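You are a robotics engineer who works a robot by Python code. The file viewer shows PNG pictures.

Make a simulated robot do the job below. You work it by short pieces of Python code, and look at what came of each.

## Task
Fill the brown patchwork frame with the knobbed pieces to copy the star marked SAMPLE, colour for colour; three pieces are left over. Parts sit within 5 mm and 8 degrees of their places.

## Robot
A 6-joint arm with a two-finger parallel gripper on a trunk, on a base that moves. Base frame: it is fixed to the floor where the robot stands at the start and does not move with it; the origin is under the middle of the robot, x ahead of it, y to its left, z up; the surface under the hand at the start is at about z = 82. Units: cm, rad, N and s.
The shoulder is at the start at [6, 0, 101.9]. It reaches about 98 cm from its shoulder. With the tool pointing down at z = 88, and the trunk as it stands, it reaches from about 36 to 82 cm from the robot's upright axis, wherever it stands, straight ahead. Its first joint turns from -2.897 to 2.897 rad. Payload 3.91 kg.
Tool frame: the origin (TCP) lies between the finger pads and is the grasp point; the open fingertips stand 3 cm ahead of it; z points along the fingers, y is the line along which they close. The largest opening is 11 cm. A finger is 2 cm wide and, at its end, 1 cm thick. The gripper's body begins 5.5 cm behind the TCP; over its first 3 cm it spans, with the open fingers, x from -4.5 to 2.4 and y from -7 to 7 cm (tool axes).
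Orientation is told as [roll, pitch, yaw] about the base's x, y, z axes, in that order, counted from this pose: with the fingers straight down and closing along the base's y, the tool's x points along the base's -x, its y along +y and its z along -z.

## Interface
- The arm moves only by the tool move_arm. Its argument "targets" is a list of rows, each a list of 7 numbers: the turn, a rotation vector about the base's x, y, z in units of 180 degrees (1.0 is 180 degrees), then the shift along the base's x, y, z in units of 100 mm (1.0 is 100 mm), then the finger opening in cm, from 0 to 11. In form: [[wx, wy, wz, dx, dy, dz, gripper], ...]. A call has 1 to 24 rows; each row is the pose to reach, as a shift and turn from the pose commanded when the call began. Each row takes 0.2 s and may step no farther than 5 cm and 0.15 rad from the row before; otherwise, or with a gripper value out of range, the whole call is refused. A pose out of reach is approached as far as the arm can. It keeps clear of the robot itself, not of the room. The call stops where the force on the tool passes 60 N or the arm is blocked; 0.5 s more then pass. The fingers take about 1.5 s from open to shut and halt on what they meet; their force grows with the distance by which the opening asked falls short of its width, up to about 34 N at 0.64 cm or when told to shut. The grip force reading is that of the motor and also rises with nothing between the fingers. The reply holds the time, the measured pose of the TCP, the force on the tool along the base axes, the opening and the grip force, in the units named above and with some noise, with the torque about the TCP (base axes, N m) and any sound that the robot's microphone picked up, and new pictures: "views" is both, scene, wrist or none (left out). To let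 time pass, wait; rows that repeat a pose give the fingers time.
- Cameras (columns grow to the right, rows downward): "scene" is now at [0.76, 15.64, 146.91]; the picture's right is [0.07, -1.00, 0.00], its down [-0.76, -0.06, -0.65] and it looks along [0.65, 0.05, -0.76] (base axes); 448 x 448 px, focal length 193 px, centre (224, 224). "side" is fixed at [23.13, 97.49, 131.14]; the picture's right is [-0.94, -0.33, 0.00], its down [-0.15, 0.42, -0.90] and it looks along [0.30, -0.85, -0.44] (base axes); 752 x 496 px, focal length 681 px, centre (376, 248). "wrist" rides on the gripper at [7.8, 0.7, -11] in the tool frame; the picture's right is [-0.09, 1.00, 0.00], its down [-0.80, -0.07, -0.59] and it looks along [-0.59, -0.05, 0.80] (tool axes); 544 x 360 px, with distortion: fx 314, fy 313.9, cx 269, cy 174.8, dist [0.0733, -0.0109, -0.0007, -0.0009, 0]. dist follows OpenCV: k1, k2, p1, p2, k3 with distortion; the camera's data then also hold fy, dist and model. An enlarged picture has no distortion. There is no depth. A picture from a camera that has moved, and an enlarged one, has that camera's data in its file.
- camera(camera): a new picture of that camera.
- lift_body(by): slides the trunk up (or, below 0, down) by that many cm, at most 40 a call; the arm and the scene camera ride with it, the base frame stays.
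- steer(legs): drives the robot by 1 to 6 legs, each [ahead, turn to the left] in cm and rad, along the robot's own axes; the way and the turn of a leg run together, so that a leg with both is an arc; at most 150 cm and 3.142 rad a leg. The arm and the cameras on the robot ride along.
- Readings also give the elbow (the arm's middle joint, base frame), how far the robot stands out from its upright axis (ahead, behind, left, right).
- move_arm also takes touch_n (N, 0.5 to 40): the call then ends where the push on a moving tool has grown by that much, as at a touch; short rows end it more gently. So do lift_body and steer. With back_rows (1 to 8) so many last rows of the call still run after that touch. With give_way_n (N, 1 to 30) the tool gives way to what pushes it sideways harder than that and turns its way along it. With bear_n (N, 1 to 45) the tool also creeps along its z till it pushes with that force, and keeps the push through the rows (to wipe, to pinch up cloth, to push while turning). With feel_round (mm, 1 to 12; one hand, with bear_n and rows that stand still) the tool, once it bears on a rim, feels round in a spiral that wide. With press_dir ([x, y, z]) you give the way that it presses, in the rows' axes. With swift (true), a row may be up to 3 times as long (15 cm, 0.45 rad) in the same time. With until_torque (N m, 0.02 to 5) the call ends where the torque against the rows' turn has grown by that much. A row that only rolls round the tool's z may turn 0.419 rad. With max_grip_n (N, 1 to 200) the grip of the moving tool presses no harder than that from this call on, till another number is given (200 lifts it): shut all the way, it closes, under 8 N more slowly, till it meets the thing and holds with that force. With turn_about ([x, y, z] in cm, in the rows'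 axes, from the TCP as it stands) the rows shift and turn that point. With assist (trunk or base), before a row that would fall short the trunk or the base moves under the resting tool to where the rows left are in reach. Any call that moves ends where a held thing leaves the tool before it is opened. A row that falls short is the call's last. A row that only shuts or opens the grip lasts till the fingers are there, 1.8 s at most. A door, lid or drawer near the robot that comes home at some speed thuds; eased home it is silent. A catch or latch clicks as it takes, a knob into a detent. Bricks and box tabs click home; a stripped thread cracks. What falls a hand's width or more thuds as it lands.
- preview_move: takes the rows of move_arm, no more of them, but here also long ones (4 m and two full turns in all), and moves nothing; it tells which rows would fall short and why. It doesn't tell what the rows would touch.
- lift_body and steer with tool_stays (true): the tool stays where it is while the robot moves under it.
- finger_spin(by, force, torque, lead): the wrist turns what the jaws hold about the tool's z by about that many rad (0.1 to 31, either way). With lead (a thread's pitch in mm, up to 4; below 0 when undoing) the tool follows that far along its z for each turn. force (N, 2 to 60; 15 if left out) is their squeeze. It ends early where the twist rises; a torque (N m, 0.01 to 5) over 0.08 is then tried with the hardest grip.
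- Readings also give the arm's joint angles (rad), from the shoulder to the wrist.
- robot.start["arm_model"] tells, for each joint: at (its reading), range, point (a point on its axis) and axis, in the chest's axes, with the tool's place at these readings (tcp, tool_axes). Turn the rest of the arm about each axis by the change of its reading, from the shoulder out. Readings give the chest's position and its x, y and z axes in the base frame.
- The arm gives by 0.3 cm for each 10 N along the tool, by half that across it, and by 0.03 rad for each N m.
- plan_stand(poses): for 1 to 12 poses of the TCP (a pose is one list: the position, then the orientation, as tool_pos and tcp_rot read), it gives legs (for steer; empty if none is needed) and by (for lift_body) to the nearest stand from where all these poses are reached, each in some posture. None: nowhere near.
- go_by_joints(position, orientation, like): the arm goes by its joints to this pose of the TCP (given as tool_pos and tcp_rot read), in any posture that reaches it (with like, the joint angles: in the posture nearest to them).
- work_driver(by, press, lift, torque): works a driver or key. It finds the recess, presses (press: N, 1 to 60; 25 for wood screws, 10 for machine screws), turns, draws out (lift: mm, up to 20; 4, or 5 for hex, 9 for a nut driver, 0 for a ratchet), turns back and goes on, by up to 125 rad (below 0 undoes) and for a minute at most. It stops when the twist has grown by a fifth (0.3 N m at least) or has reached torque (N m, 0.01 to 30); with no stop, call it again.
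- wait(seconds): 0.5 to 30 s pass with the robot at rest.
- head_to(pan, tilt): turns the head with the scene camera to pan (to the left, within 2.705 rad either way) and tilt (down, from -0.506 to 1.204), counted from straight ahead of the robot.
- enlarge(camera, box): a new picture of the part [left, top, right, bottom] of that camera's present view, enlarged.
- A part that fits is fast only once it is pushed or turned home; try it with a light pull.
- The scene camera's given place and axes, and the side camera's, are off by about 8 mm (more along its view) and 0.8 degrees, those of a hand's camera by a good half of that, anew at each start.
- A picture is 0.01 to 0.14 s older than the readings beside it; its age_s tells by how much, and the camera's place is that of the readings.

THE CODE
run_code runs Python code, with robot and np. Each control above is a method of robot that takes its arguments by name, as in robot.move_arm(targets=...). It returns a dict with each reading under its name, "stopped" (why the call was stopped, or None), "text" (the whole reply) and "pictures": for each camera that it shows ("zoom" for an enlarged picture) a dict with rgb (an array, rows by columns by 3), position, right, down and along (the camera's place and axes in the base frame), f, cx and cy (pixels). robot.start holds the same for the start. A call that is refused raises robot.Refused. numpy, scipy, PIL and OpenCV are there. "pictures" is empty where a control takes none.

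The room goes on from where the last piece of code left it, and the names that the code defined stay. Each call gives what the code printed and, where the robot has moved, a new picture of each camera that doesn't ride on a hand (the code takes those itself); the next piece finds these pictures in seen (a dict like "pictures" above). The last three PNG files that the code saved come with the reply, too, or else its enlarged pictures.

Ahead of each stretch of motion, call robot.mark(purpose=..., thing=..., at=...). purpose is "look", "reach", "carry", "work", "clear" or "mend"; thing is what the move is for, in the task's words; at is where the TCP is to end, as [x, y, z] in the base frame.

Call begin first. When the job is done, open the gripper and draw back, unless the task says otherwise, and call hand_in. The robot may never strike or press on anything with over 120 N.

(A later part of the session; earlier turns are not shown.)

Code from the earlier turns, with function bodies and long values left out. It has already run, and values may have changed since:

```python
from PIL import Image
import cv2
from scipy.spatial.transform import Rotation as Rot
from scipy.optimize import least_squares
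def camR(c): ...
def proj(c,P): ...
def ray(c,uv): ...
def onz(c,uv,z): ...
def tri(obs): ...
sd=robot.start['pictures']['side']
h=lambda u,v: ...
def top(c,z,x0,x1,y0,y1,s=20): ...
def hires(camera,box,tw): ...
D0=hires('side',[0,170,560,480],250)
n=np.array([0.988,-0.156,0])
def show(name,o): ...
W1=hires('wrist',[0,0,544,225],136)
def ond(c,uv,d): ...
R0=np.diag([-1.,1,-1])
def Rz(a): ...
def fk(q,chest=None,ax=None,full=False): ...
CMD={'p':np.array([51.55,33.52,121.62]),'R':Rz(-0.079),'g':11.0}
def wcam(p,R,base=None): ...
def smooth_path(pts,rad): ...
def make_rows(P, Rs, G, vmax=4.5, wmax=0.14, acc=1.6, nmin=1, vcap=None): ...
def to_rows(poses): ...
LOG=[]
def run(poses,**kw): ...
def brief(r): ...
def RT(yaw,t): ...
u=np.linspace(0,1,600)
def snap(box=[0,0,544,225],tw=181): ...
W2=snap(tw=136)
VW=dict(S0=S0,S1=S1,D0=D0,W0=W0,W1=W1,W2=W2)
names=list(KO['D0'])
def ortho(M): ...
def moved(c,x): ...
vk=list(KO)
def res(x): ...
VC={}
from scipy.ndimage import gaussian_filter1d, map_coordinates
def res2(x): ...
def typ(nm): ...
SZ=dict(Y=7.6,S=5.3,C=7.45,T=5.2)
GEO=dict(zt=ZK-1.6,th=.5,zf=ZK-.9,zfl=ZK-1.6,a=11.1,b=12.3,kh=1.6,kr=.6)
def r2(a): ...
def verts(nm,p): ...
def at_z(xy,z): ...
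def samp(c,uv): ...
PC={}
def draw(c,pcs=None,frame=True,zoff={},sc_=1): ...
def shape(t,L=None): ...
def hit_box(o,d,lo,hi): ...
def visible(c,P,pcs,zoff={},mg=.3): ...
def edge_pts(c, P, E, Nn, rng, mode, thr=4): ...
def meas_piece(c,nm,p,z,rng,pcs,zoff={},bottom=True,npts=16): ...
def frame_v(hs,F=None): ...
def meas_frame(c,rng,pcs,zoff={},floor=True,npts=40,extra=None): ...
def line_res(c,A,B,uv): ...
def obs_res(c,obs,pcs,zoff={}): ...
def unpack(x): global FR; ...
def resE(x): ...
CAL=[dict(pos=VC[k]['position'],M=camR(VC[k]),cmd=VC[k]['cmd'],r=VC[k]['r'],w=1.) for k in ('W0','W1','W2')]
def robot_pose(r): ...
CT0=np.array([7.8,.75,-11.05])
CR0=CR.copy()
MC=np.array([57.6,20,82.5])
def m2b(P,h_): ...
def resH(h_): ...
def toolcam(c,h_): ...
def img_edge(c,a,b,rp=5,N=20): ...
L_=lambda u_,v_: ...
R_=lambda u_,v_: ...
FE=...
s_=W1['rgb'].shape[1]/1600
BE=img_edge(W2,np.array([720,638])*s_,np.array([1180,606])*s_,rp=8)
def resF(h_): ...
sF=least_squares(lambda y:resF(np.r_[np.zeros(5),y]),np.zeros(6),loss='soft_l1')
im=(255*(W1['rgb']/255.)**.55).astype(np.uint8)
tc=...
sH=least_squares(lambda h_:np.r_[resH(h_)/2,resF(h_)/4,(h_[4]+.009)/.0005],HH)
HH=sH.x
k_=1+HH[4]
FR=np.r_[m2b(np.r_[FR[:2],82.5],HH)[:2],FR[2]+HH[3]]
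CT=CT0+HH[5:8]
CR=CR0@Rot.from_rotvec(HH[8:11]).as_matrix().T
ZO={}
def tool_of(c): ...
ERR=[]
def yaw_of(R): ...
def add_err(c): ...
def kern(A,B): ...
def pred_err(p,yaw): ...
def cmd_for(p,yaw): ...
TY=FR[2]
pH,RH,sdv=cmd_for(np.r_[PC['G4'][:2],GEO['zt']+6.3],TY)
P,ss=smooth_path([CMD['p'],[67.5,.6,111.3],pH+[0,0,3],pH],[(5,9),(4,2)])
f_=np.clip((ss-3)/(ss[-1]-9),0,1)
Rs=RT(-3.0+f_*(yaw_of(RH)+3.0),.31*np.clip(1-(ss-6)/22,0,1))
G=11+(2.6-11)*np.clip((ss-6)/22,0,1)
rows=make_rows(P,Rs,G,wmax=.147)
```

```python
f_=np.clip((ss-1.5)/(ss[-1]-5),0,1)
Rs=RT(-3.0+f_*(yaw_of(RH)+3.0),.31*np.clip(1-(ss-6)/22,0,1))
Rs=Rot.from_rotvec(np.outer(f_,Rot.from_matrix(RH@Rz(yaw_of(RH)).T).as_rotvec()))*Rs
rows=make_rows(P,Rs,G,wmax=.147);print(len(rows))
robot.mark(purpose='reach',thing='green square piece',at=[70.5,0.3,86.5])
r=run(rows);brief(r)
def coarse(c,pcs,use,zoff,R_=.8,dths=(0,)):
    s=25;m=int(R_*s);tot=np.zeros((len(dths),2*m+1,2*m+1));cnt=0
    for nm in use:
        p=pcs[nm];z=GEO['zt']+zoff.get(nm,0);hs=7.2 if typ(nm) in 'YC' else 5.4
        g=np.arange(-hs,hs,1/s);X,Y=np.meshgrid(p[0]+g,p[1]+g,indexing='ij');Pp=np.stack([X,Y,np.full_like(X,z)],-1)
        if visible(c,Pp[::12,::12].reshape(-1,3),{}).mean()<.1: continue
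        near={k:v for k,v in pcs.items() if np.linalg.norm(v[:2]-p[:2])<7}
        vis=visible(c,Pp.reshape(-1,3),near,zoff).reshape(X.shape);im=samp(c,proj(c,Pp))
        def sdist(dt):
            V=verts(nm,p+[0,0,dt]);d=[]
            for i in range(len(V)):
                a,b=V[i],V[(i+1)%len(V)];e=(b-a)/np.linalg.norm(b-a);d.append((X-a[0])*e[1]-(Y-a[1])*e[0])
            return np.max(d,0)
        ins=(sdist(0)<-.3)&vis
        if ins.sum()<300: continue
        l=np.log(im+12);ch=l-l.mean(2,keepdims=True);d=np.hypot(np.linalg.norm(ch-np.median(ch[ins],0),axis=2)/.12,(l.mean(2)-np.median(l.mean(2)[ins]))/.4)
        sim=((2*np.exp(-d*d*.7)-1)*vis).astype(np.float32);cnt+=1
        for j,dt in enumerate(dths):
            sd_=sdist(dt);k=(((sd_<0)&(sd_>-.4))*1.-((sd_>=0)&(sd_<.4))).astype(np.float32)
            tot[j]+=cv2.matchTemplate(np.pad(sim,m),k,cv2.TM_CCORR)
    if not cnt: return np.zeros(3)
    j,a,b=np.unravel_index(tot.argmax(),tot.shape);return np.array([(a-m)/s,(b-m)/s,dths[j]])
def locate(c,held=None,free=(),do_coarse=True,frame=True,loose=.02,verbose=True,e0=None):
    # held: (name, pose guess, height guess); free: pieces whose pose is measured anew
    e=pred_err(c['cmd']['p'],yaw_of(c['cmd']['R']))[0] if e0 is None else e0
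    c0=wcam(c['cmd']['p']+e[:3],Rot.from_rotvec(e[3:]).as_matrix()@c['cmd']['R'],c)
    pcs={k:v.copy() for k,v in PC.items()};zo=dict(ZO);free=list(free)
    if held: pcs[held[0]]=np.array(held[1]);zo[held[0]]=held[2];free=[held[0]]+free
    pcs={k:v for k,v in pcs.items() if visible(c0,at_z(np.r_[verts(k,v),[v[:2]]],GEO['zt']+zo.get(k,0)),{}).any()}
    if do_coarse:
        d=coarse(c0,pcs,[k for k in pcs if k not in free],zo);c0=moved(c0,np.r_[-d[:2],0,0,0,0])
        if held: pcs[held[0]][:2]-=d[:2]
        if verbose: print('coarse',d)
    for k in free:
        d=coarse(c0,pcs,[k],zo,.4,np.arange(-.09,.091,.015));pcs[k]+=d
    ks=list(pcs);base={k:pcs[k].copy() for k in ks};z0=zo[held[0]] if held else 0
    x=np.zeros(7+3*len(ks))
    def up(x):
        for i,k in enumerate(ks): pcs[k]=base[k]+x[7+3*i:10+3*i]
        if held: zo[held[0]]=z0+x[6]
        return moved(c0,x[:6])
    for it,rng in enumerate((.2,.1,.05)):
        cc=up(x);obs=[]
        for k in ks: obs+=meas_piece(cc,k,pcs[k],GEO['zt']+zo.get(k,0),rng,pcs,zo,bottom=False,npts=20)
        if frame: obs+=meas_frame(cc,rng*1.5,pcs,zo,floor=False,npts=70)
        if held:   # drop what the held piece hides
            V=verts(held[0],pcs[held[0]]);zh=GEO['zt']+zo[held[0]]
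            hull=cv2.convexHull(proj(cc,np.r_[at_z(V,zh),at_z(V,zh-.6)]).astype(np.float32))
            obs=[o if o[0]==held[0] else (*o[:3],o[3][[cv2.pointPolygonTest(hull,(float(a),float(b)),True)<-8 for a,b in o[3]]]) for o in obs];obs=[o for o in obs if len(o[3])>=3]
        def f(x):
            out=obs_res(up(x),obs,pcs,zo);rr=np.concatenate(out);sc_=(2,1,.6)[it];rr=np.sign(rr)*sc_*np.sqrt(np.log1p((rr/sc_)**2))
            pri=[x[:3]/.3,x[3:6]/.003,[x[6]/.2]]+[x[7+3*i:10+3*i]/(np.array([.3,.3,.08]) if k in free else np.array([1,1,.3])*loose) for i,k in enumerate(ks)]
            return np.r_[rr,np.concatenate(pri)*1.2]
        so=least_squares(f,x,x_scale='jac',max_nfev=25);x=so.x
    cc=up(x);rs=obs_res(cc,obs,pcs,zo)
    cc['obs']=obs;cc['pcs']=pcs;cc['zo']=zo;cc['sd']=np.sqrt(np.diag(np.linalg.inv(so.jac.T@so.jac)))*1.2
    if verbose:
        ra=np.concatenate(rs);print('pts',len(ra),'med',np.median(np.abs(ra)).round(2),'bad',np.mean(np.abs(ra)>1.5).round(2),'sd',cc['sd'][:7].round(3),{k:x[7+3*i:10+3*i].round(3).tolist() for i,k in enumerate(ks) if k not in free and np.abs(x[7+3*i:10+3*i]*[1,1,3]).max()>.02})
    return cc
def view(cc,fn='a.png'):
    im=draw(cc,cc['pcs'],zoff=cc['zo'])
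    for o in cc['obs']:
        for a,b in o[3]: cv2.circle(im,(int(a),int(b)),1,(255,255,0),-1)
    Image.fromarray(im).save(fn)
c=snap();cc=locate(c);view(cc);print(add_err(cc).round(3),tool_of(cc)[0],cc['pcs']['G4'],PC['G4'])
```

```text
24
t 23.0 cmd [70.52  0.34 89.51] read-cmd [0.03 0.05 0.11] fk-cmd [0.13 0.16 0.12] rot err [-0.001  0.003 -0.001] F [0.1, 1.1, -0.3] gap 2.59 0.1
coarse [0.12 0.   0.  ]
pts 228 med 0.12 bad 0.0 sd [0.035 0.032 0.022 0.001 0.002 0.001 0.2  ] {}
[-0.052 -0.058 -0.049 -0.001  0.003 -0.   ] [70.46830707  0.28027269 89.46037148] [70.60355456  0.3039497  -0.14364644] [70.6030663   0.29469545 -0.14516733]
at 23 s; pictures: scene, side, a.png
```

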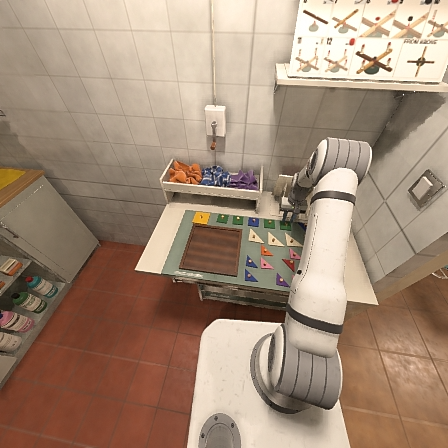

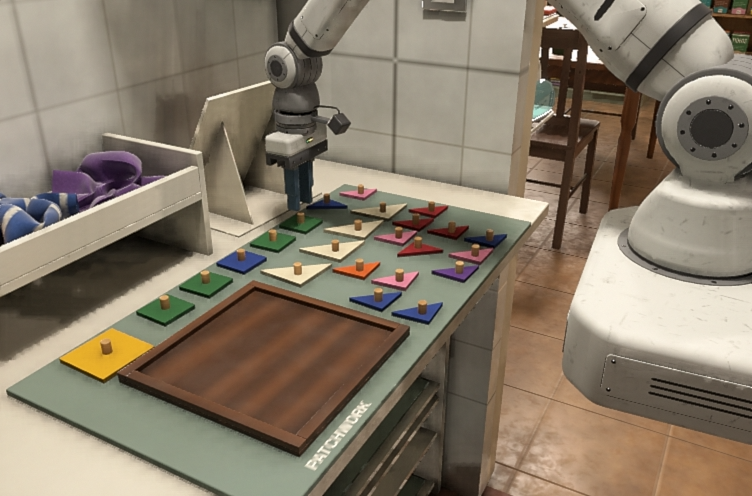

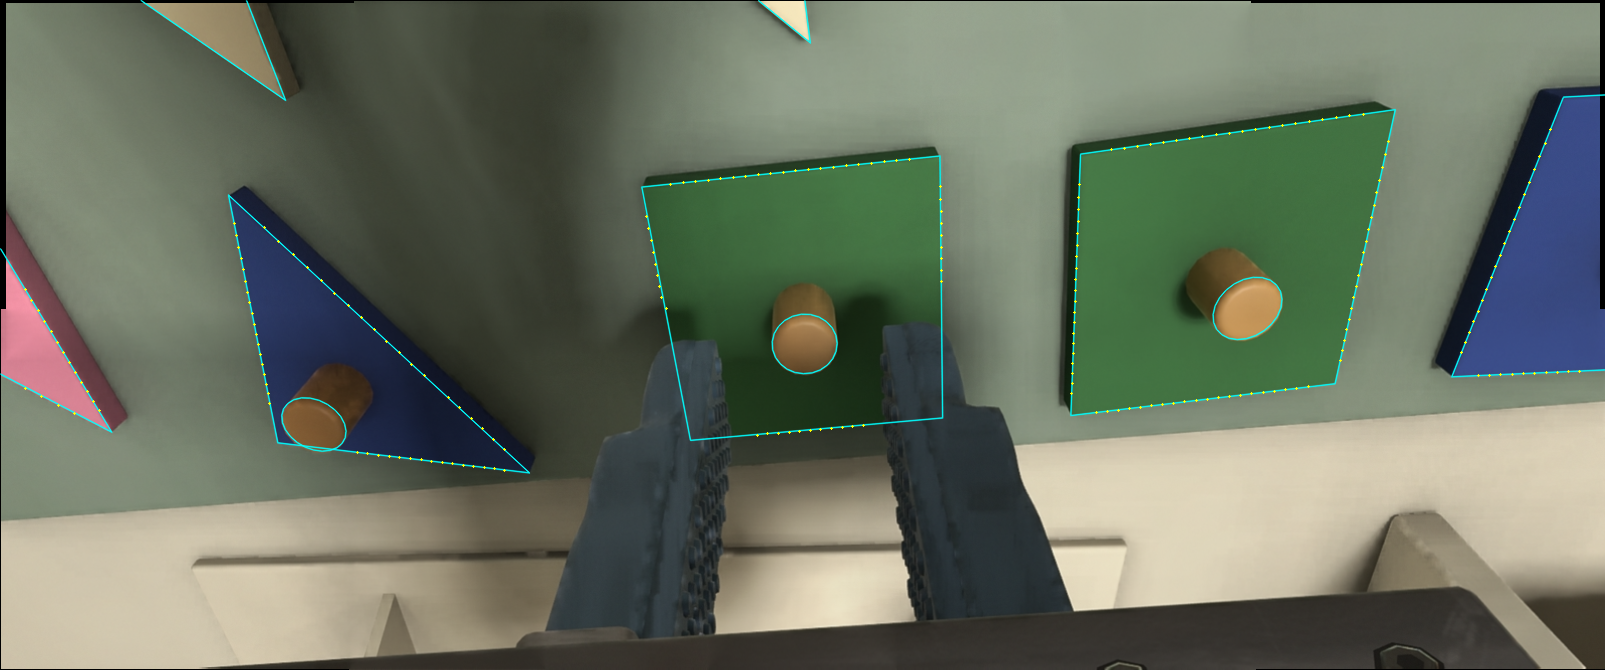

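```python
def slot(kind,k):
    a=GEO['a']-.07;kt=GEO['kT']*SZ['T'];lat=a-SZ['S']-.09
    b={'G':(a-SZ['S']/2,a-SZ['S']/2,0),'C':(a-SZ['C']*(1-2*GEO['kC'])/np.sqrt(2),0,-np.pi/4),'P':(5.60+kt,lat-kt,-np.pi/2),'B':(5.60+kt,-lat+kt,0),'R':(5.50-kt,5.50-kt,np.pi),'Y':(0,0,np.pi/4)}[kind]
    A=FR[2]+k*np.pi/2;return np.r_[r2(A)@np.array(b[:2])+FR[:2],b[2]+A]
def wrap(a,m=2*np.pi): return (a+m/2)%m-m/2
GZ=3.3;OPEN=2.2;LEV=GEO['zfl']+GEO['th']-GEO['zt'];print(LEV)
def in_hand(cc,nm):
    p,R=tool_of(cc);q=cc['pcs'][nm];return np.r_[R.T@(np.r_[q[:2],GEO['zt']+cc['zo'].get(nm,0)]-p),q[2]-yaw_of(R)]
def held_guess(nm,ih,e=None):
    e=pred_err(CMD['p'],yaw_of(CMD['R']))[0] if e is None else e
    R=Rot.from_rotvec(e[3:]).as_matrix()@CMD['R'];q=CMD['p']+e[:3]+R@ih[:3]
    return (nm,np.r_[q[:2],ih[3]+yaw_of(R)],q[2]-GEO['zt'])
def rot_path(Ra,Rb,f):
    ya,yb=yaw_of(Ra),yaw_of(Rb);ta=Rot.from_matrix(Ra@Rz(ya).T).as_rotvec();tb=Rot.from_matrix(Rb@Rz(yb).T).as_rotvec()
    return Rot.from_rotvec(ta+np.outer(f,tb-ta))*Rot.from_rotvec(np.outer(ya+f*(yb-ya),[0,0,1]))
nm='G4'
pG,RG,_=cmd_for(np.r_[PC[nm][:2],GEO['zt']+GZ],TY)
P,ss=smooth_path([CMD['p'],pG+[0,0,1.8],pG],.5)
rows=make_rows(P,rot_path(CMD['R'],RG,np.minimum(1,u*2)),np.full(600,2.6),acc=1.)
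rows+=[(pG,RG,0.)]
r=run(rows,max_grip_n=20);brief(r);print(r['text'])
ih=np.array([0,0,-GZ,PC[nm][2]-TY])
c=snap();cc=locate(c,held=held_guess(nm,ih));view(cc);print(add_err(cc).round(3),'in hand',in_hand(cc,nm).round(3),'moved',(cc['pcs'][nm]-PC[nm]).round(3),cc['zo'][nm])
```

```text
0.5916732681959473
t 25.7 cmd [70.66  0.35 86.54] read-cmd [0.04 0.02 0.1 ] fk-cmd [0.11 0.14 0.13] rot err [ 0.004  0.005 -0.   ] F [0.5, 0.0, 0.9] gap 1.08 17.9
time: 25.7
tool_pos: [70.7, 0.37, 86.64]
tcp_rot: [0.004, 0.002, -0.16]
force: [0.5, 0.0, 0.9]
moment: [0.03, -0.01, -0.02]
finger_gap: 1.08
gripper_force: 17.9
joint angles: [0.202, 0.923, 0.0, 1.517, 0.005, 0.703, -0.124]
elbow: [45.28, 7.61, 132.94]
joints allow a turn about the tool's z of: [3.142, -2.793]
trunk travel left (down, up): [-54.4, 6.6]
robot x, y, heading: [6.24, 17.29, -0.079]
stands out: [71.1, 26.0, 26.3, 26.3]
chest position: [6.2, 17.8, 111.82]
chest axes: [[0.9969, -0.0791, -0.0002], [0.0791, 0.9969, 0.0], [0.0002, 0.0, 1.0]]
head pan, tilt: [0.075, 0.864]
coarse [-0.04  0.    0.  ]
pts 186 med 0.11 bad 0.0 sd [0.03  0.03  0.022 0.001 0.002 0.001 0.027] {}
[-0.063 -0.082  0.005  0.003  0.005  0.   ] in hand [-4.600e-02 -3.000e-03 -3.297e+00  1.700e-02] moved [-0.058 -0.01   0.002] 0.05670840075328896
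at 26 s; pictures: scene, side, a.png
```

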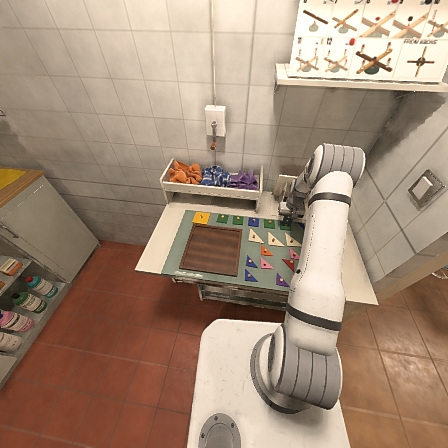

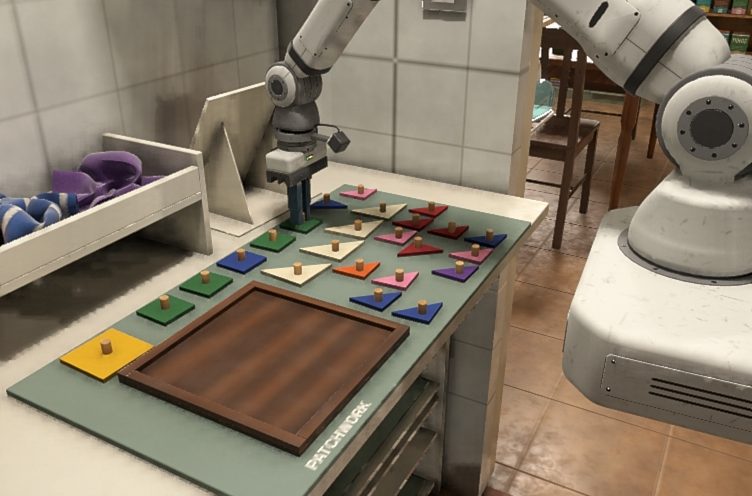

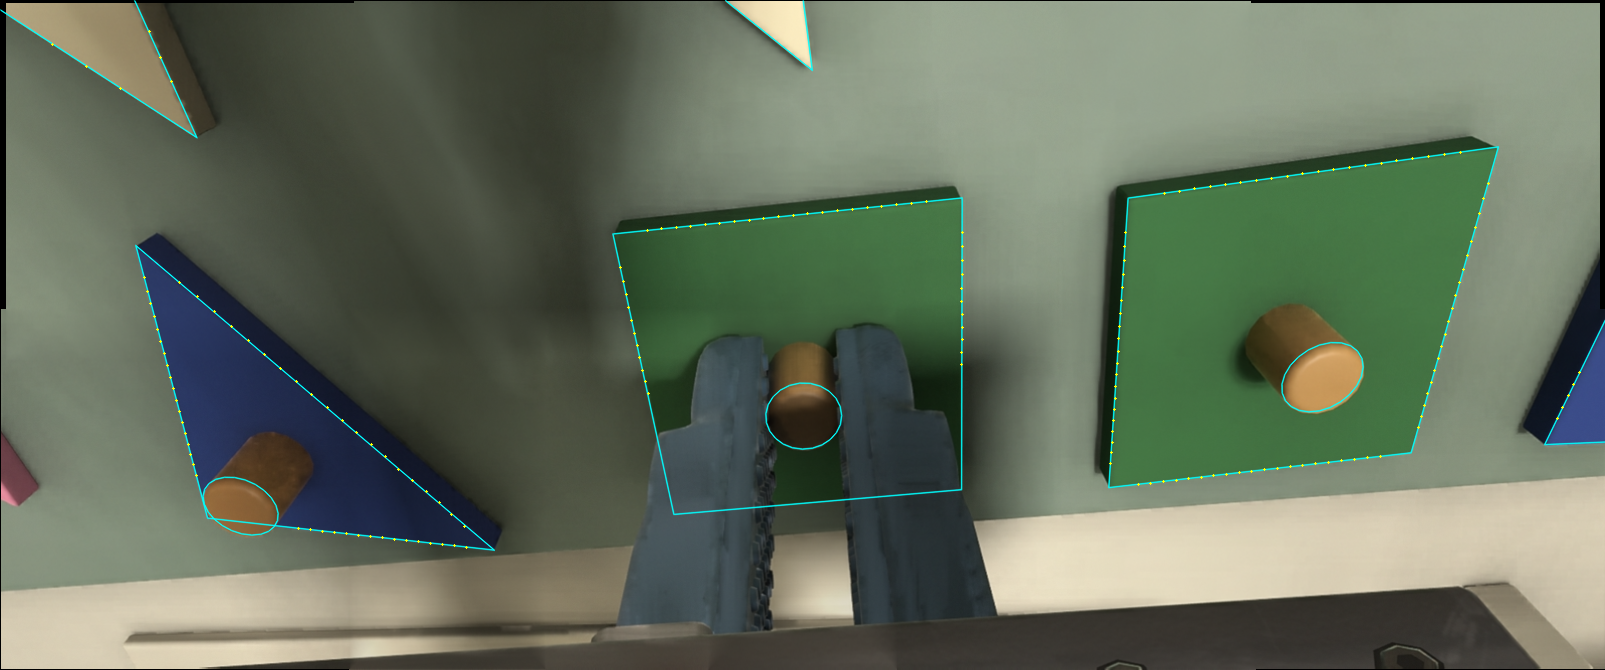

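```python
def locate(c,held=None,free=(),do_coarse=True,frame=True,loose=.02,verbose=True,level=None,hz=.012):
    # held: (name, pose guess, height guess); level: the held piece lies at this level; free: pieces measured anew
    e=pred_err(c['cmd']['p'],yaw_of(c['cmd']['R']))[0]
    Rf=ortho(fk(c['r']['joint angles'])[1])@R0
    c0=wcam(c['cmd']['p']+e[:3],Rf,c)
    pcs={k:v.copy() for k,v in PC.items()};zo=dict(ZO);free=list(free)
    if held: pcs[held[0]]=np.array(held[1]);zo[held[0]]=held[2] if level is None else level;free=[held[0]]+free
    pcs={k:v for k,v in pcs.items() if visible(c0,at_z(np.r_[verts(k,v),(verts(k,v)+v[:2])/2,[v[:2]]],GEO['zt']+zo.get(k,0)),{}).any()}
    if do_coarse:
        d=coarse(c0,pcs,[k for k in pcs if k not in free],zo,.5);c0=moved(c0,np.r_[-d[:2],0,0,0,0])
        if held: pcs[held[0]][:2]-=d[:2]
        if verbose and np.abs(d).max()>.13: print('coarse',d)
    for k in free:
        d=coarse(c0,pcs,[k],zo,.4,np.arange(-.09,.091,.015));pcs[k]+=d
    ks=list(pcs);base={k:pcs[k].copy() for k in ks};z0=zo[held[0]] if held else 0
    x=np.zeros(7+3*len(ks))
    def up(x):
        for i,k in enumerate(ks): pcs[k]=base[k]+x[7+3*i:10+3*i]
        if held: zo[held[0]]=z0+x[6]+(x[2] if level is None else 0)
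        return moved(c0,x[:6])
    for it,rng in enumerate((.16,.08,.045)):
        cc=up(x);obs=[]
        for k in ks: obs+=meas_piece(cc,k,pcs[k],GEO['zt']+zo.get(k,0),rng,pcs,zo,bottom=False,npts=24)
        if frame: obs+=meas_frame(cc,rng*(2,1.5,1.2)[it],pcs,zo,floor=False,npts=70)
        if held:   # drop what the held piece hides
            V=verts(held[0],pcs[held[0]]);zh=GEO['zt']+zo[held[0]]
            hull=cv2.convexHull(proj(cc,np.r_[at_z(V,zh),at_z(V,min(zh,max(zh-.6,GEO['zt']+LEV)))]).astype(np.float32))
            obs=[o if o[0]==held[0] else (*o[:3],o[3][[cv2.pointPolygonTest(hull,(float(a),float(b)),True)<-3 for a,b in o[3]]]) for o in obs];obs=[o for o in obs if len(o[3])>=3]
        def f(x):
            out=obs_res(up(x),obs,pcs,zo);rr=np.concatenate(out);sc_=(2,1,.6)[it];rr=np.sign(rr)*sc_*np.sqrt(np.log1p((rr/sc_)**2))
            pri=[x[:3]/.3,x[3:6]/.002,[x[6]/hz]]+[x[7+3*i:10+3*i]/(np.array([.3,.3,.08]) if k in free else np.array([1,1,.3])*loose) for i,k in enumerate(ks)]
            return np.r_[rr,np.concatenate(pri)*1.2]
        so=least_squares(f,x,x_scale='jac',max_nfev=25);x=so.x
    cc=up(x);rs=obs_res(cc,obs,pcs,zo)
    cc['obs']=obs;cc['pcs']=pcs;cc['zo']=zo;cc['sd']=np.sqrt(np.diag(np.linalg.inv(so.jac.T@so.jac)))*1.2;cc['held']=held[0] if held else None;cc['level']=level
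    if verbose:
        ra=np.concatenate(rs);print('  pts',len(ra),'med',np.median(np.abs(ra)).round(2),'bad',np.mean(np.abs(ra)>1.5).round(2),'sd',cc['sd'][:3].round(3),'rot-fk',x[3:6].round(4),{k:x[7+3*i:10+3*i].round(3).tolist() for i,k in enumerate(ks) if k not in free and np.abs(x[7+3*i:10+3*i]*[1,1,3]).max()>.02})
    return cc
np.set_printoptions(suppress=True,linewidth=170)
ERR.pop()
cc=locate(c,held=held_guess(nm,ih),level=0);ih=in_hand(cc,nm);print(add_err(cc).round(3),'in hand',ih.round(3),'moved',(cc['pcs'][nm]-PC[nm]).round(3))
PICS=[cc]
def tool_for(q,lev,ih,near):
    yaw=near+wrap(q[2]-ih[3]-near);return np.r_[q[:2],GEO['zt']+lev]-Rz(yaw)@ih[:3],yaw
def carry_rows(pE,RE,g,top_,up=3.0,down=2.6,via=None):
    a=CMD['p'];pts=[a,np.r_[a[:2],top_]]+([np.r_[via,top_]] if via is not None else [])+[np.r_[pE[:2],top_],pE]
    P,ss=smooth_path(pts,[(top_-a[2]-up,5)]+([6] if via is not None else [])+[(5,top_-pE[2]-down)])
    f_=np.clip((ss-up)/(ss[-1]-up-down-1),0,1)
    vcap=np.minimum(1.4+.8*np.maximum(0,ss-up),1.0+.7*np.maximum(0,ss[-1]-ss-down))
    return make_rows(P,rot_path(CMD['R'],RE,f_),np.full(600,float(g)),vcap=vcap,acc=1.0)
tg=slot('G',3);tg[2]=PC[nm][2]+wrap(tg[2]-PC[nm][2],np.pi/2)
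pre=tg+np.r_[r2(FR[2])@[-.5,.5],0]
pT,yw=tool_for(pre,LEV+.3,ih,TY);pE,RE,sdv=cmd_for(pT,yw);print(pE,yw,sdv)
rows=carry_rows(pE,RE,0,92.0);print(len(rows),np.array([a for a,b,g in rows]).round(1))
robot.mark(purpose='carry',thing='green square piece',at=tool_for(tg,LEV,ih,TY)[0].round(1).tolist())
r=run(rows);brief(r)
c=snap();cc=locate(c,held=held_guess(nm,ih));view(cc);PICS.append(cc)
print(add_err(cc).round(3),'in hand',in_hand(cc,nm).round(3),'off pre',(cc['pcs'][nm]-pre).round(3),cc['zo'][nm]-LEV)
```

```text
pts 221 med 0.12 bad 0.0 sd [0.025 0.026 0.018] rot-fk [0.0011 0.0009 0.0009] {}
[-0.061 -0.091 -0.008  0.004  0.004  0.   ] in hand [-0.035 -0.002 -3.334  0.017] moved [-0.041 -0.018  0.002]
[64.0530297  27.67610874 87.41680963] -0.17658554243400704 0.184666300106034
15 [[70.7  0.3 87.1]
 [70.7  0.3 88.4]
 [70.7  0.4 89.7]
 [70.4  1.6 91.4]
 [69.5  5.  92. ]
 [68.5  9.1 92. ]
 [67.5 13.3 92. ]
 [66.5 17.4 92. ]
 [65.5 21.6 92. ]
 [64.6 25.2 91.8]
 [64.1 27.3 91. ]
 [64.1 27.7 89.9]
 [64.1 27.7 88.9]
 [64.1 27.7 88. ]
 [64.1 27.7 87.4]]
t 29.1 cmd [64.05 27.68 87.42] read-cmd [ 0.26 -0.01 -0.03] fk-cmd [ 0.08  0.11 -0.06] rot err [-0.001  0.006 -0.002] F [0.3, 0.3, 0.0] gap 1.08 17.6
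  pts 182 med 0.19 bad 0.1 sd [0.037 0.02  0.039] rot-fk [ 0.0002  0.0006 -0.0016] {}
[-0.089 -0.049 -0.162  0.001  0.004 -0.003] in hand [-0.04  -0.007 -3.325  0.018] off pre [-0.044  0.015 -0.001] 0.14953451380934435
at 29 s; pictures: scene, side, a.png
```

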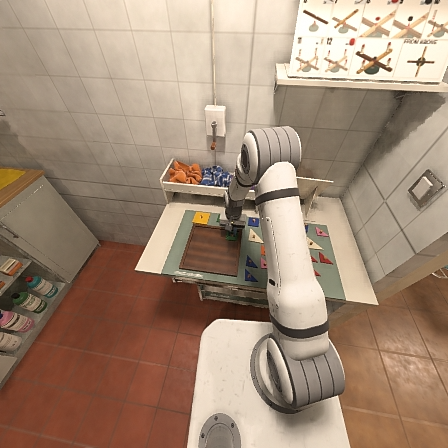

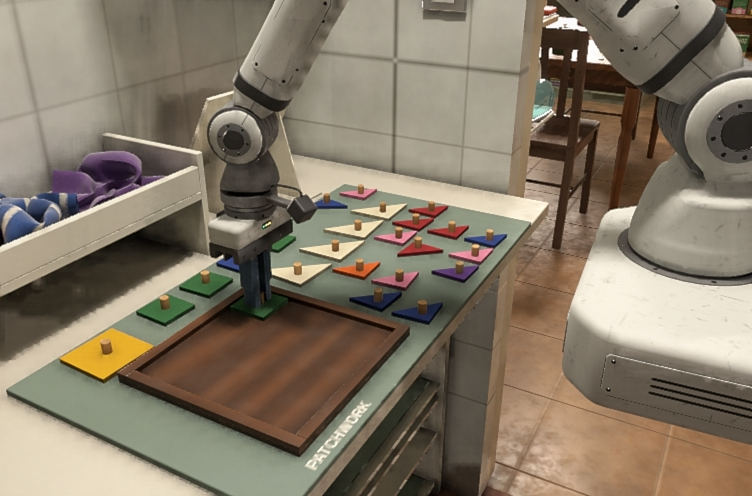

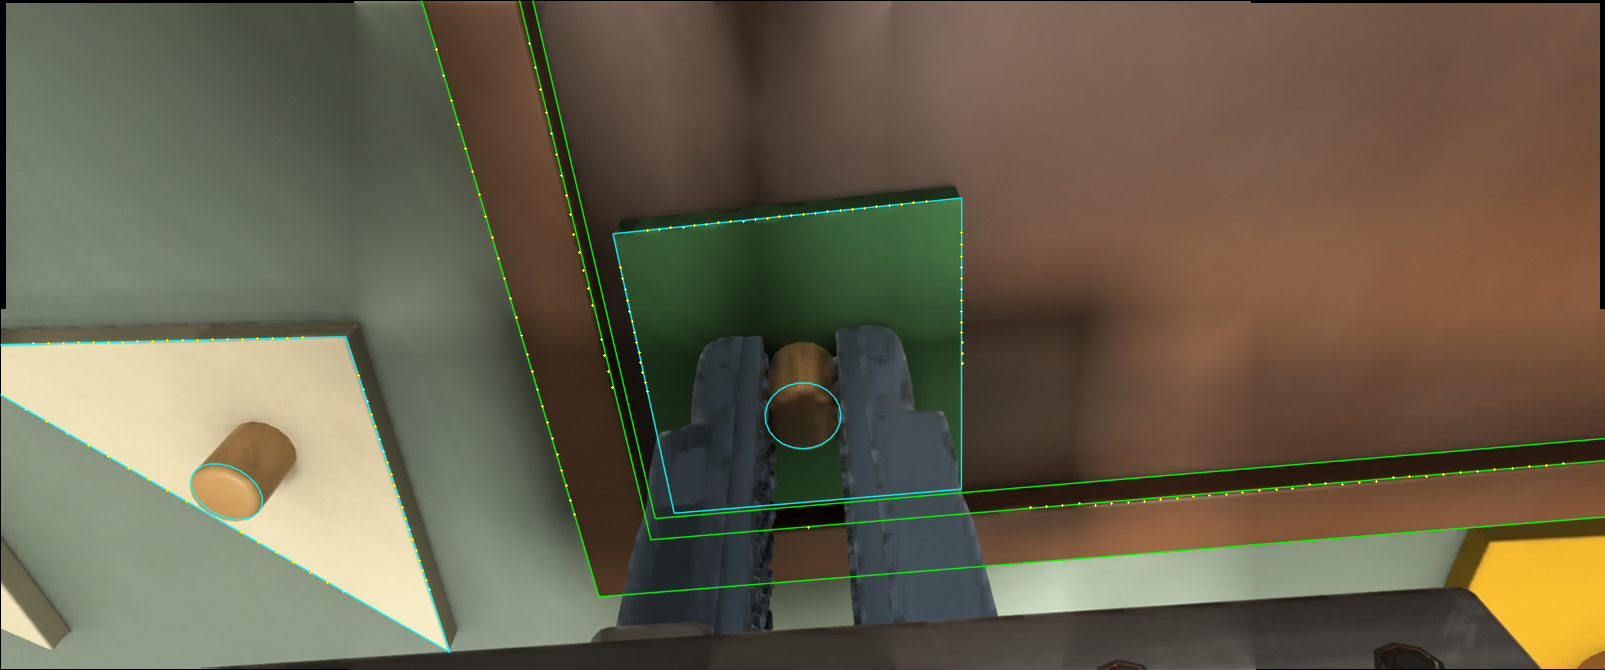

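```python
def visible(c,P,pcs,zoff={},mg=.22):
    uv=proj(c,P);H,W=c['rgb'].shape[:2]
    ok=(uv[:,0]>22)&(uv[:,0]<W-22)&(uv[:,1]>18)&(uv[:,1]<H-18)&((P-c['position'])@c['along']>3)
    D=P-c['position']
    for nm,p in pcs.items():
        z0=GEO['zt']+zoff.get(nm,0)
        for hh in np.linspace(0,GEO['kh'],6):
            k=np.r_[p[:2],z0+hh];t=(k[2]-c['position'][2])/D[:,2]
            ok&=~((np.linalg.norm(c['position'][:2]+D[:,:2]*t[:,None]-k[:2],axis=1)<GEO['kr']+.2)&(t<1.001))
    if 'cmd' in c:
        g=c['r']['finger_gap']/2;d=D@camR(c).T@CR
        for lo,hi in [([-1-mg,g-mg,-6],[1+mg,g+1+mg,3+mg]),([-1-mg,-g-1-mg,-6],[1+mg,-g+mg,3+mg]),([-1-mg,g-mg,-6],[1+mg,g+1.4+mg,0.3+mg]),([-1-mg,-g-1.4-mg,-6],[1+mg,-g+mg,.3+mg]),([-4.5,-9,-14],[2.4,9,-5.5])]:
            ok&=~hit_box(CT,d,lo,hi)
    return ok
def correct(cc,nm,tg,lev):
    # commanded pose that takes the held piece from where it is seen to the target
    q=cc['pcs'][nm];p,R=tool_of(cc);dth=wrap(tg[2]-q[2])
    off=np.r_[q[:2]-p[:2],0]
    return CMD['p']+np.r_[tg[:2]-q[:2],lev-cc['zo'][nm]]+off-Rz(dth)@off,Rz(dth)@CMD['R']
def inF(d): return np.r_[r2(-FR[2])@d[:2],wrap(d[2])].round(3)
pE,RE=correct(cc,nm,tg,LEV+.01);a=CMD['p'];d=pE-a
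rows=[(a+d*[.45,.45,.1],RE,0),(a+d*[.85,.85,.35],RE,0),(pE,RE,0)]
r=run(rows);brief(r)
c=snap();cc=locate(c,held=held_guess(nm,ih));view(cc);PICS.append(cc)
print(add_err(cc).round(3),'in hand',in_hand(cc,nm).round(3),'off',inF(cc['pcs'][nm]-tg),cc['zo'][nm]-LEV)
print([l[1]['joint angles'] for l in LOG[-2:]])
z=robot.enlarge(camera='wrist',box=[160,50,250,110])['pictures']['zoom']
Image.fromarray((255*(z['rgb']/255.)**.55).astype(np.uint8)).resize((1088,720),Image.LANCZOS).save('b.png')
```

```text
t 30.0 cmd [64.51 27.09 87.28] read-cmd [ 0.15 -0.01  0.  ] fk-cmd [ 0.14  0.04 -0.  ] rot err [ 0.     0.006 -0.004] F [0.1, -0.1, 0.6] gap 1.08 17.4
  pts 246 med 0.22 bad 0.11 sd [0.026 0.016 0.025] rot-fk [-0.0001  0.0006 -0.0005] {}
[-0.1   -0.07  -0.153  0.     0.003 -0.003] in hand [-0.038  0.    -3.329  0.019] off [-0.002 -0.016  0.   ] 0.01567939444380939
[[-0.279, 0.778, 0.0, 1.826, -0.005, 0.538, 0.382], [-0.265, 0.785, 0.0, 1.813, -0.005, 0.543, 0.368]]
at 30 s; pictures: scene, side, a.png, b.png
```

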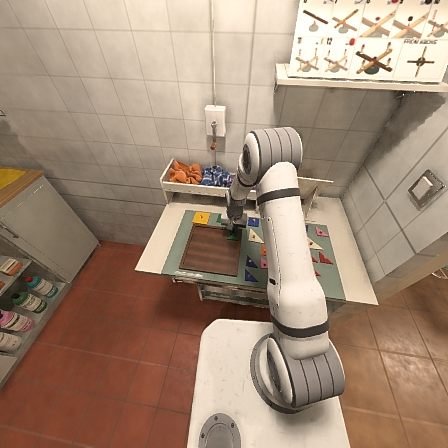

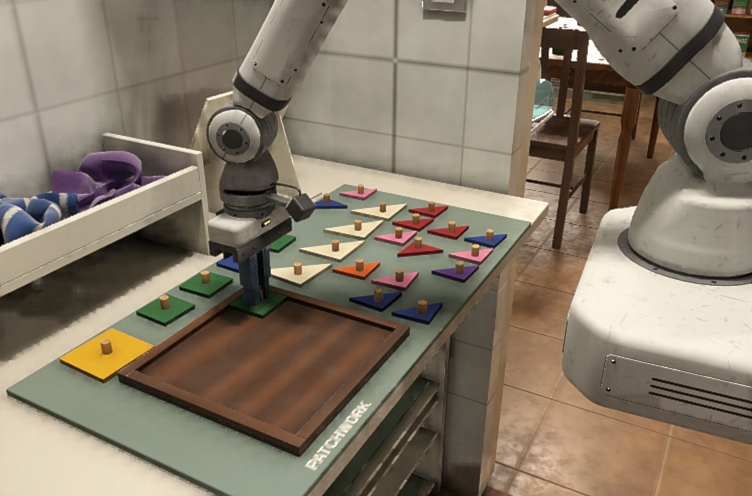

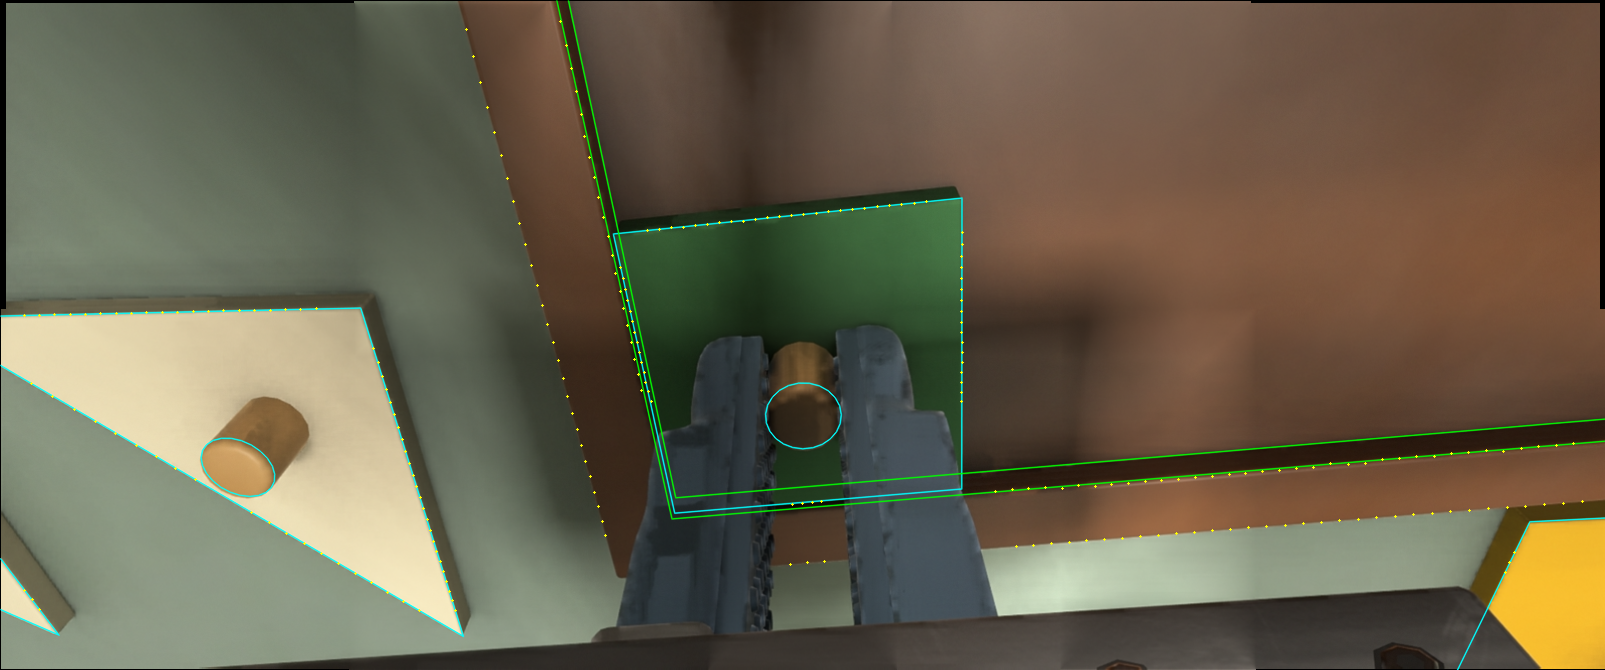

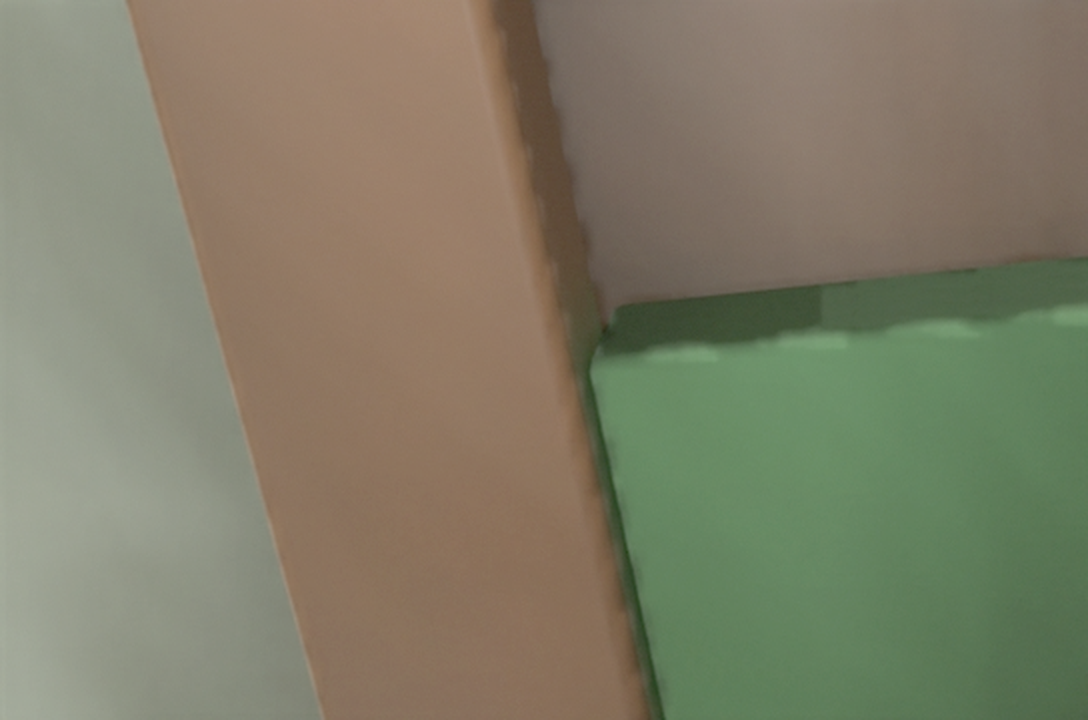

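```python
def edge_pts(c,P,E,Nn,rng,mode,thr=4):
    uv=proj(c,P);t=proj(c,P+E*.01)-uv;t/=np.linalg.norm(t,axis=1,keepdims=True)
    nn=np.c_[t[:,1],-t[:,0]];sN=((proj(c,P+Nn*.01)-uv)*nn).sum(1)/.01;nn*=np.sign(sN)[:,None]
    rp=max(2.5,rng*np.abs(sN).mean());off=np.arange(-rp-3,rp+3.01,.25)
    pr=sum(samp(c,(uv+t*k)[:,None]+off[None,:,None]*nn[:,None]) for k in (-2.4,-1.2,0,1.2,2.4))/5
    g3=gaussian_filter1d(pr,3,axis=1,order=1,mode='nearest')*4;g=np.linalg.norm(g3,axis=2)
    if mode=='dark': g=np.maximum(0,-g3.sum(2)/1.7)
    if mode=='light': g=np.maximum(0,g3.sum(2)/1.7)
    gain=np.clip(120/(gaussian_filter1d(pr.max(2),4,axis=1)+15),.6,2.2)
    rim=abs(P[0,2]-GEO['zf'])<1e-9
    out=np.full(len(P),np.nan)
    for i in range(len(P)):
        gi=g[i];gs=gi*gain[i];pk=np.where((gi[1:-1]>gi[:-2])&(gi[1:-1]>=gi[2:])&(gs[1:-1]>thr)&(np.abs(off[1:-1])<=rp))[0]+1
        if not len(pk): continue
        pk=pk[gs[pk]>.25*gs[pk].max()]
        j=pk[0] if mode in('first','dark') and not rim else pk[np.argmax(gs[pk])]
        out[i]=off[j]+.25*.5*(gi[j-1]-gi[j+1])/(gi[j-1]-2*gi[j]+gi[j+1]-1e-9)
    ok=np.isfinite(out);return (uv+out[:,None]*nn)[ok]
WORD={'G':'green square piece','C':'cream triangle piece','P':'pink triangle piece','B':'blue triangle piece','R':'red triangle piece','Y':'yellow square piece'}
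ST=dict(nm=nm,ih=ih,tg=tg);TG={}
def release():
    nm=ST['nm'];robot.mark(purpose='clear',thing=WORD[nm[0]],at=CMD['p'].round(1).tolist())
    before=PICS[-1]['pcs'][nm]
    r=run([(CMD['p'],CMD['R'],OPEN)]);assert not r['stopped']
    PC[nm]=before.copy();ZO[nm]=LEV;TG[nm]=ST['tg']
    cc=locate(snap(),held=(nm,before,LEV),level=LEV,do_coarse=False);PICS.append(cc);PC[nm]=cc['pcs'][nm].copy()
    print('released',nm,'gap',r['finger_gap'],'shift',inF(PC[nm]-before),'off',inF(PC[nm]-ST['tg']),'in hand',(in_hand(cc,nm)-ST['ih']).round(3));return cc
def pick(nm,yaw,via=None):
    pT=np.r_[PC[nm][:2],GEO['zt']+GZ];pG,RG,sdv=cmd_for(pT,yaw)
    robot.mark(purpose='reach',thing=WORD[nm[0]],at=pT.round(1).tolist())
    if sdv>.13:
        r=run(carry_rows(pG+[0,0,2.2],RG,OPEN,91.,up=1.7,down=.3,via=via));brief(r);assert not r['stopped']
        cc=locate(snap());print('hover',round(sdv,2),add_err(cc).round(3));p,R=tool_of(cc)
        pG=CMD['p']+pT-p;a=CMD['p'];d=pG-a
        rows=[(a+d*[.7,.7,.3],RG,OPEN),(a+d*[1,1,.75],RG,OPEN),(pG,RG,OPEN)]
    else: rows=carry_rows(pG,RG,OPEN,91.,up=1.7,down=2.,via=via)
    r=run(rows+[(pG,RG,0.)]);brief(r);assert not r['stopped'] and .95<r['finger_gap']<1.25
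    cc=locate(snap(),held=held_guess(nm,np.array([0,0,-GZ,PC[nm][2]-yaw])),level=0);PICS.append(cc)
    ih=in_hand(cc,nm);print('picked',nm,'err',add_err(cc).round(3),'in hand',ih.round(3),'moved',(cc['pcs'][nm]-PC[nm]).round(3))
    ST.update(nm=nm,ih=ih);return cc
def look_held(ref):
    nm=ST['nm'];cc=locate(snap(),held=held_guess(nm,ST['ih']));PICS.append(cc)
    d=in_hand(cc,nm)-ST['ih'];d[3]=wrap(d[3])
    print('  err',add_err(cc).round(3),'slip',d.round(3),'off',inF(cc['pcs'][nm]-ref),'height',round(cc['zo'][nm]-LEV,3));return cc
def carry(k,offs,near,hgt=.28,via=None):
    nm=ST['nm'];ih=ST['ih'];tg=slot(nm[0],k)
    if nm[0] in 'GY': tg[2]=near+ih[3]+wrap(tg[2]-near-ih[3],np.pi/2)
    pre=tg+np.r_[r2(FR[2]+k*np.pi/2)@offs,0];ST['tg']=tg
    pT,yw=tool_for(pre,LEV+hgt,ih,near);pE,RE,sdv=cmd_for(pT,yw)
    robot.mark(purpose='carry',thing=WORD[nm[0]],at=tool_for(tg,LEV,ih,near)[0].round(1).tolist())
    r=run(carry_rows(pE,RE,0,92.0,down=2.9-hgt,via=via));brief(r);assert not r['stopped']
    return look_held(pre)
def setdown():
    nm=ST['nm'];pE,RE=correct(PICS[-1],nm,ST['tg'],LEV+.01);a=CMD['p'];d=pE-a
    r=run([(a+d*[.45,.45,.1],RE,0),(a+d*[.85,.85,.4],RE,0),(pE,RE,0)]);brief(r);assert not r['stopped']
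    return look_held(ST['tg'])
cc=release();view(cc,'a.png')
cc=pick('G3',TY);view(cc,'b.png')
cc=carry(2,[-.5,-.5],TY,.35);view(cc,'c.png')
```

```text
pts 240 med 0.2 bad 0.05 sd [0.026 0.015 0.023] rot-fk [-0.0008  0.0012  0.0002] {}
released G4 gap 2.18 shift [ 0.011 -0.003 -0.001] off [ 0.009 -0.019 -0.   ] in hand [-0.01  -0.004  0.025  0.001]
t 34.6 cmd [71.94  8.3  86.56] read-cmd [0.04 0.01 0.05] fk-cmd [ 0.03  0.05 -0.02] rot err [ 0.002  0.004 -0.001] F [-0.4, -0.1, 2.9] gap 1.07 17.4
  pts 175 med 0.11 bad 0.01 sd [0.026 0.028 0.019] rot-fk [ 0.0004 -0.0001  0.001 ] {}
picked G3 err [-0.127 -0.133 -0.064  0.002  0.004 -0.001] in hand [ 0.053  0.002 -3.295  0.054] moved [-0.001 -0.064  0.001]
t 38.2 cmd [48.6  30.11 87.56] read-cmd [-0.05  0.07 -0.01] fk-cmd [ 0.04  0.13 -0.03] rot err [-0.002  0.006  0.   ] F [0.1, -0.9, -0.6] gap 1.07 17.5
coarse [0.16 0.   0.  ]
  pts 285 med 0.17 bad 0.05 sd [0.022 0.022 0.038] rot-fk [-0.0002  0.0004  0.0007] {}
  err [-0.232 -0.012 -0.165 -0.001  0.002  0.003] slip [-0.004 -0.006  0.006  0.001] off [-0.175 -0.034  0.006] height 0.328
at 38 s; pictures: scene, side, a.png, b.png, c.png
```

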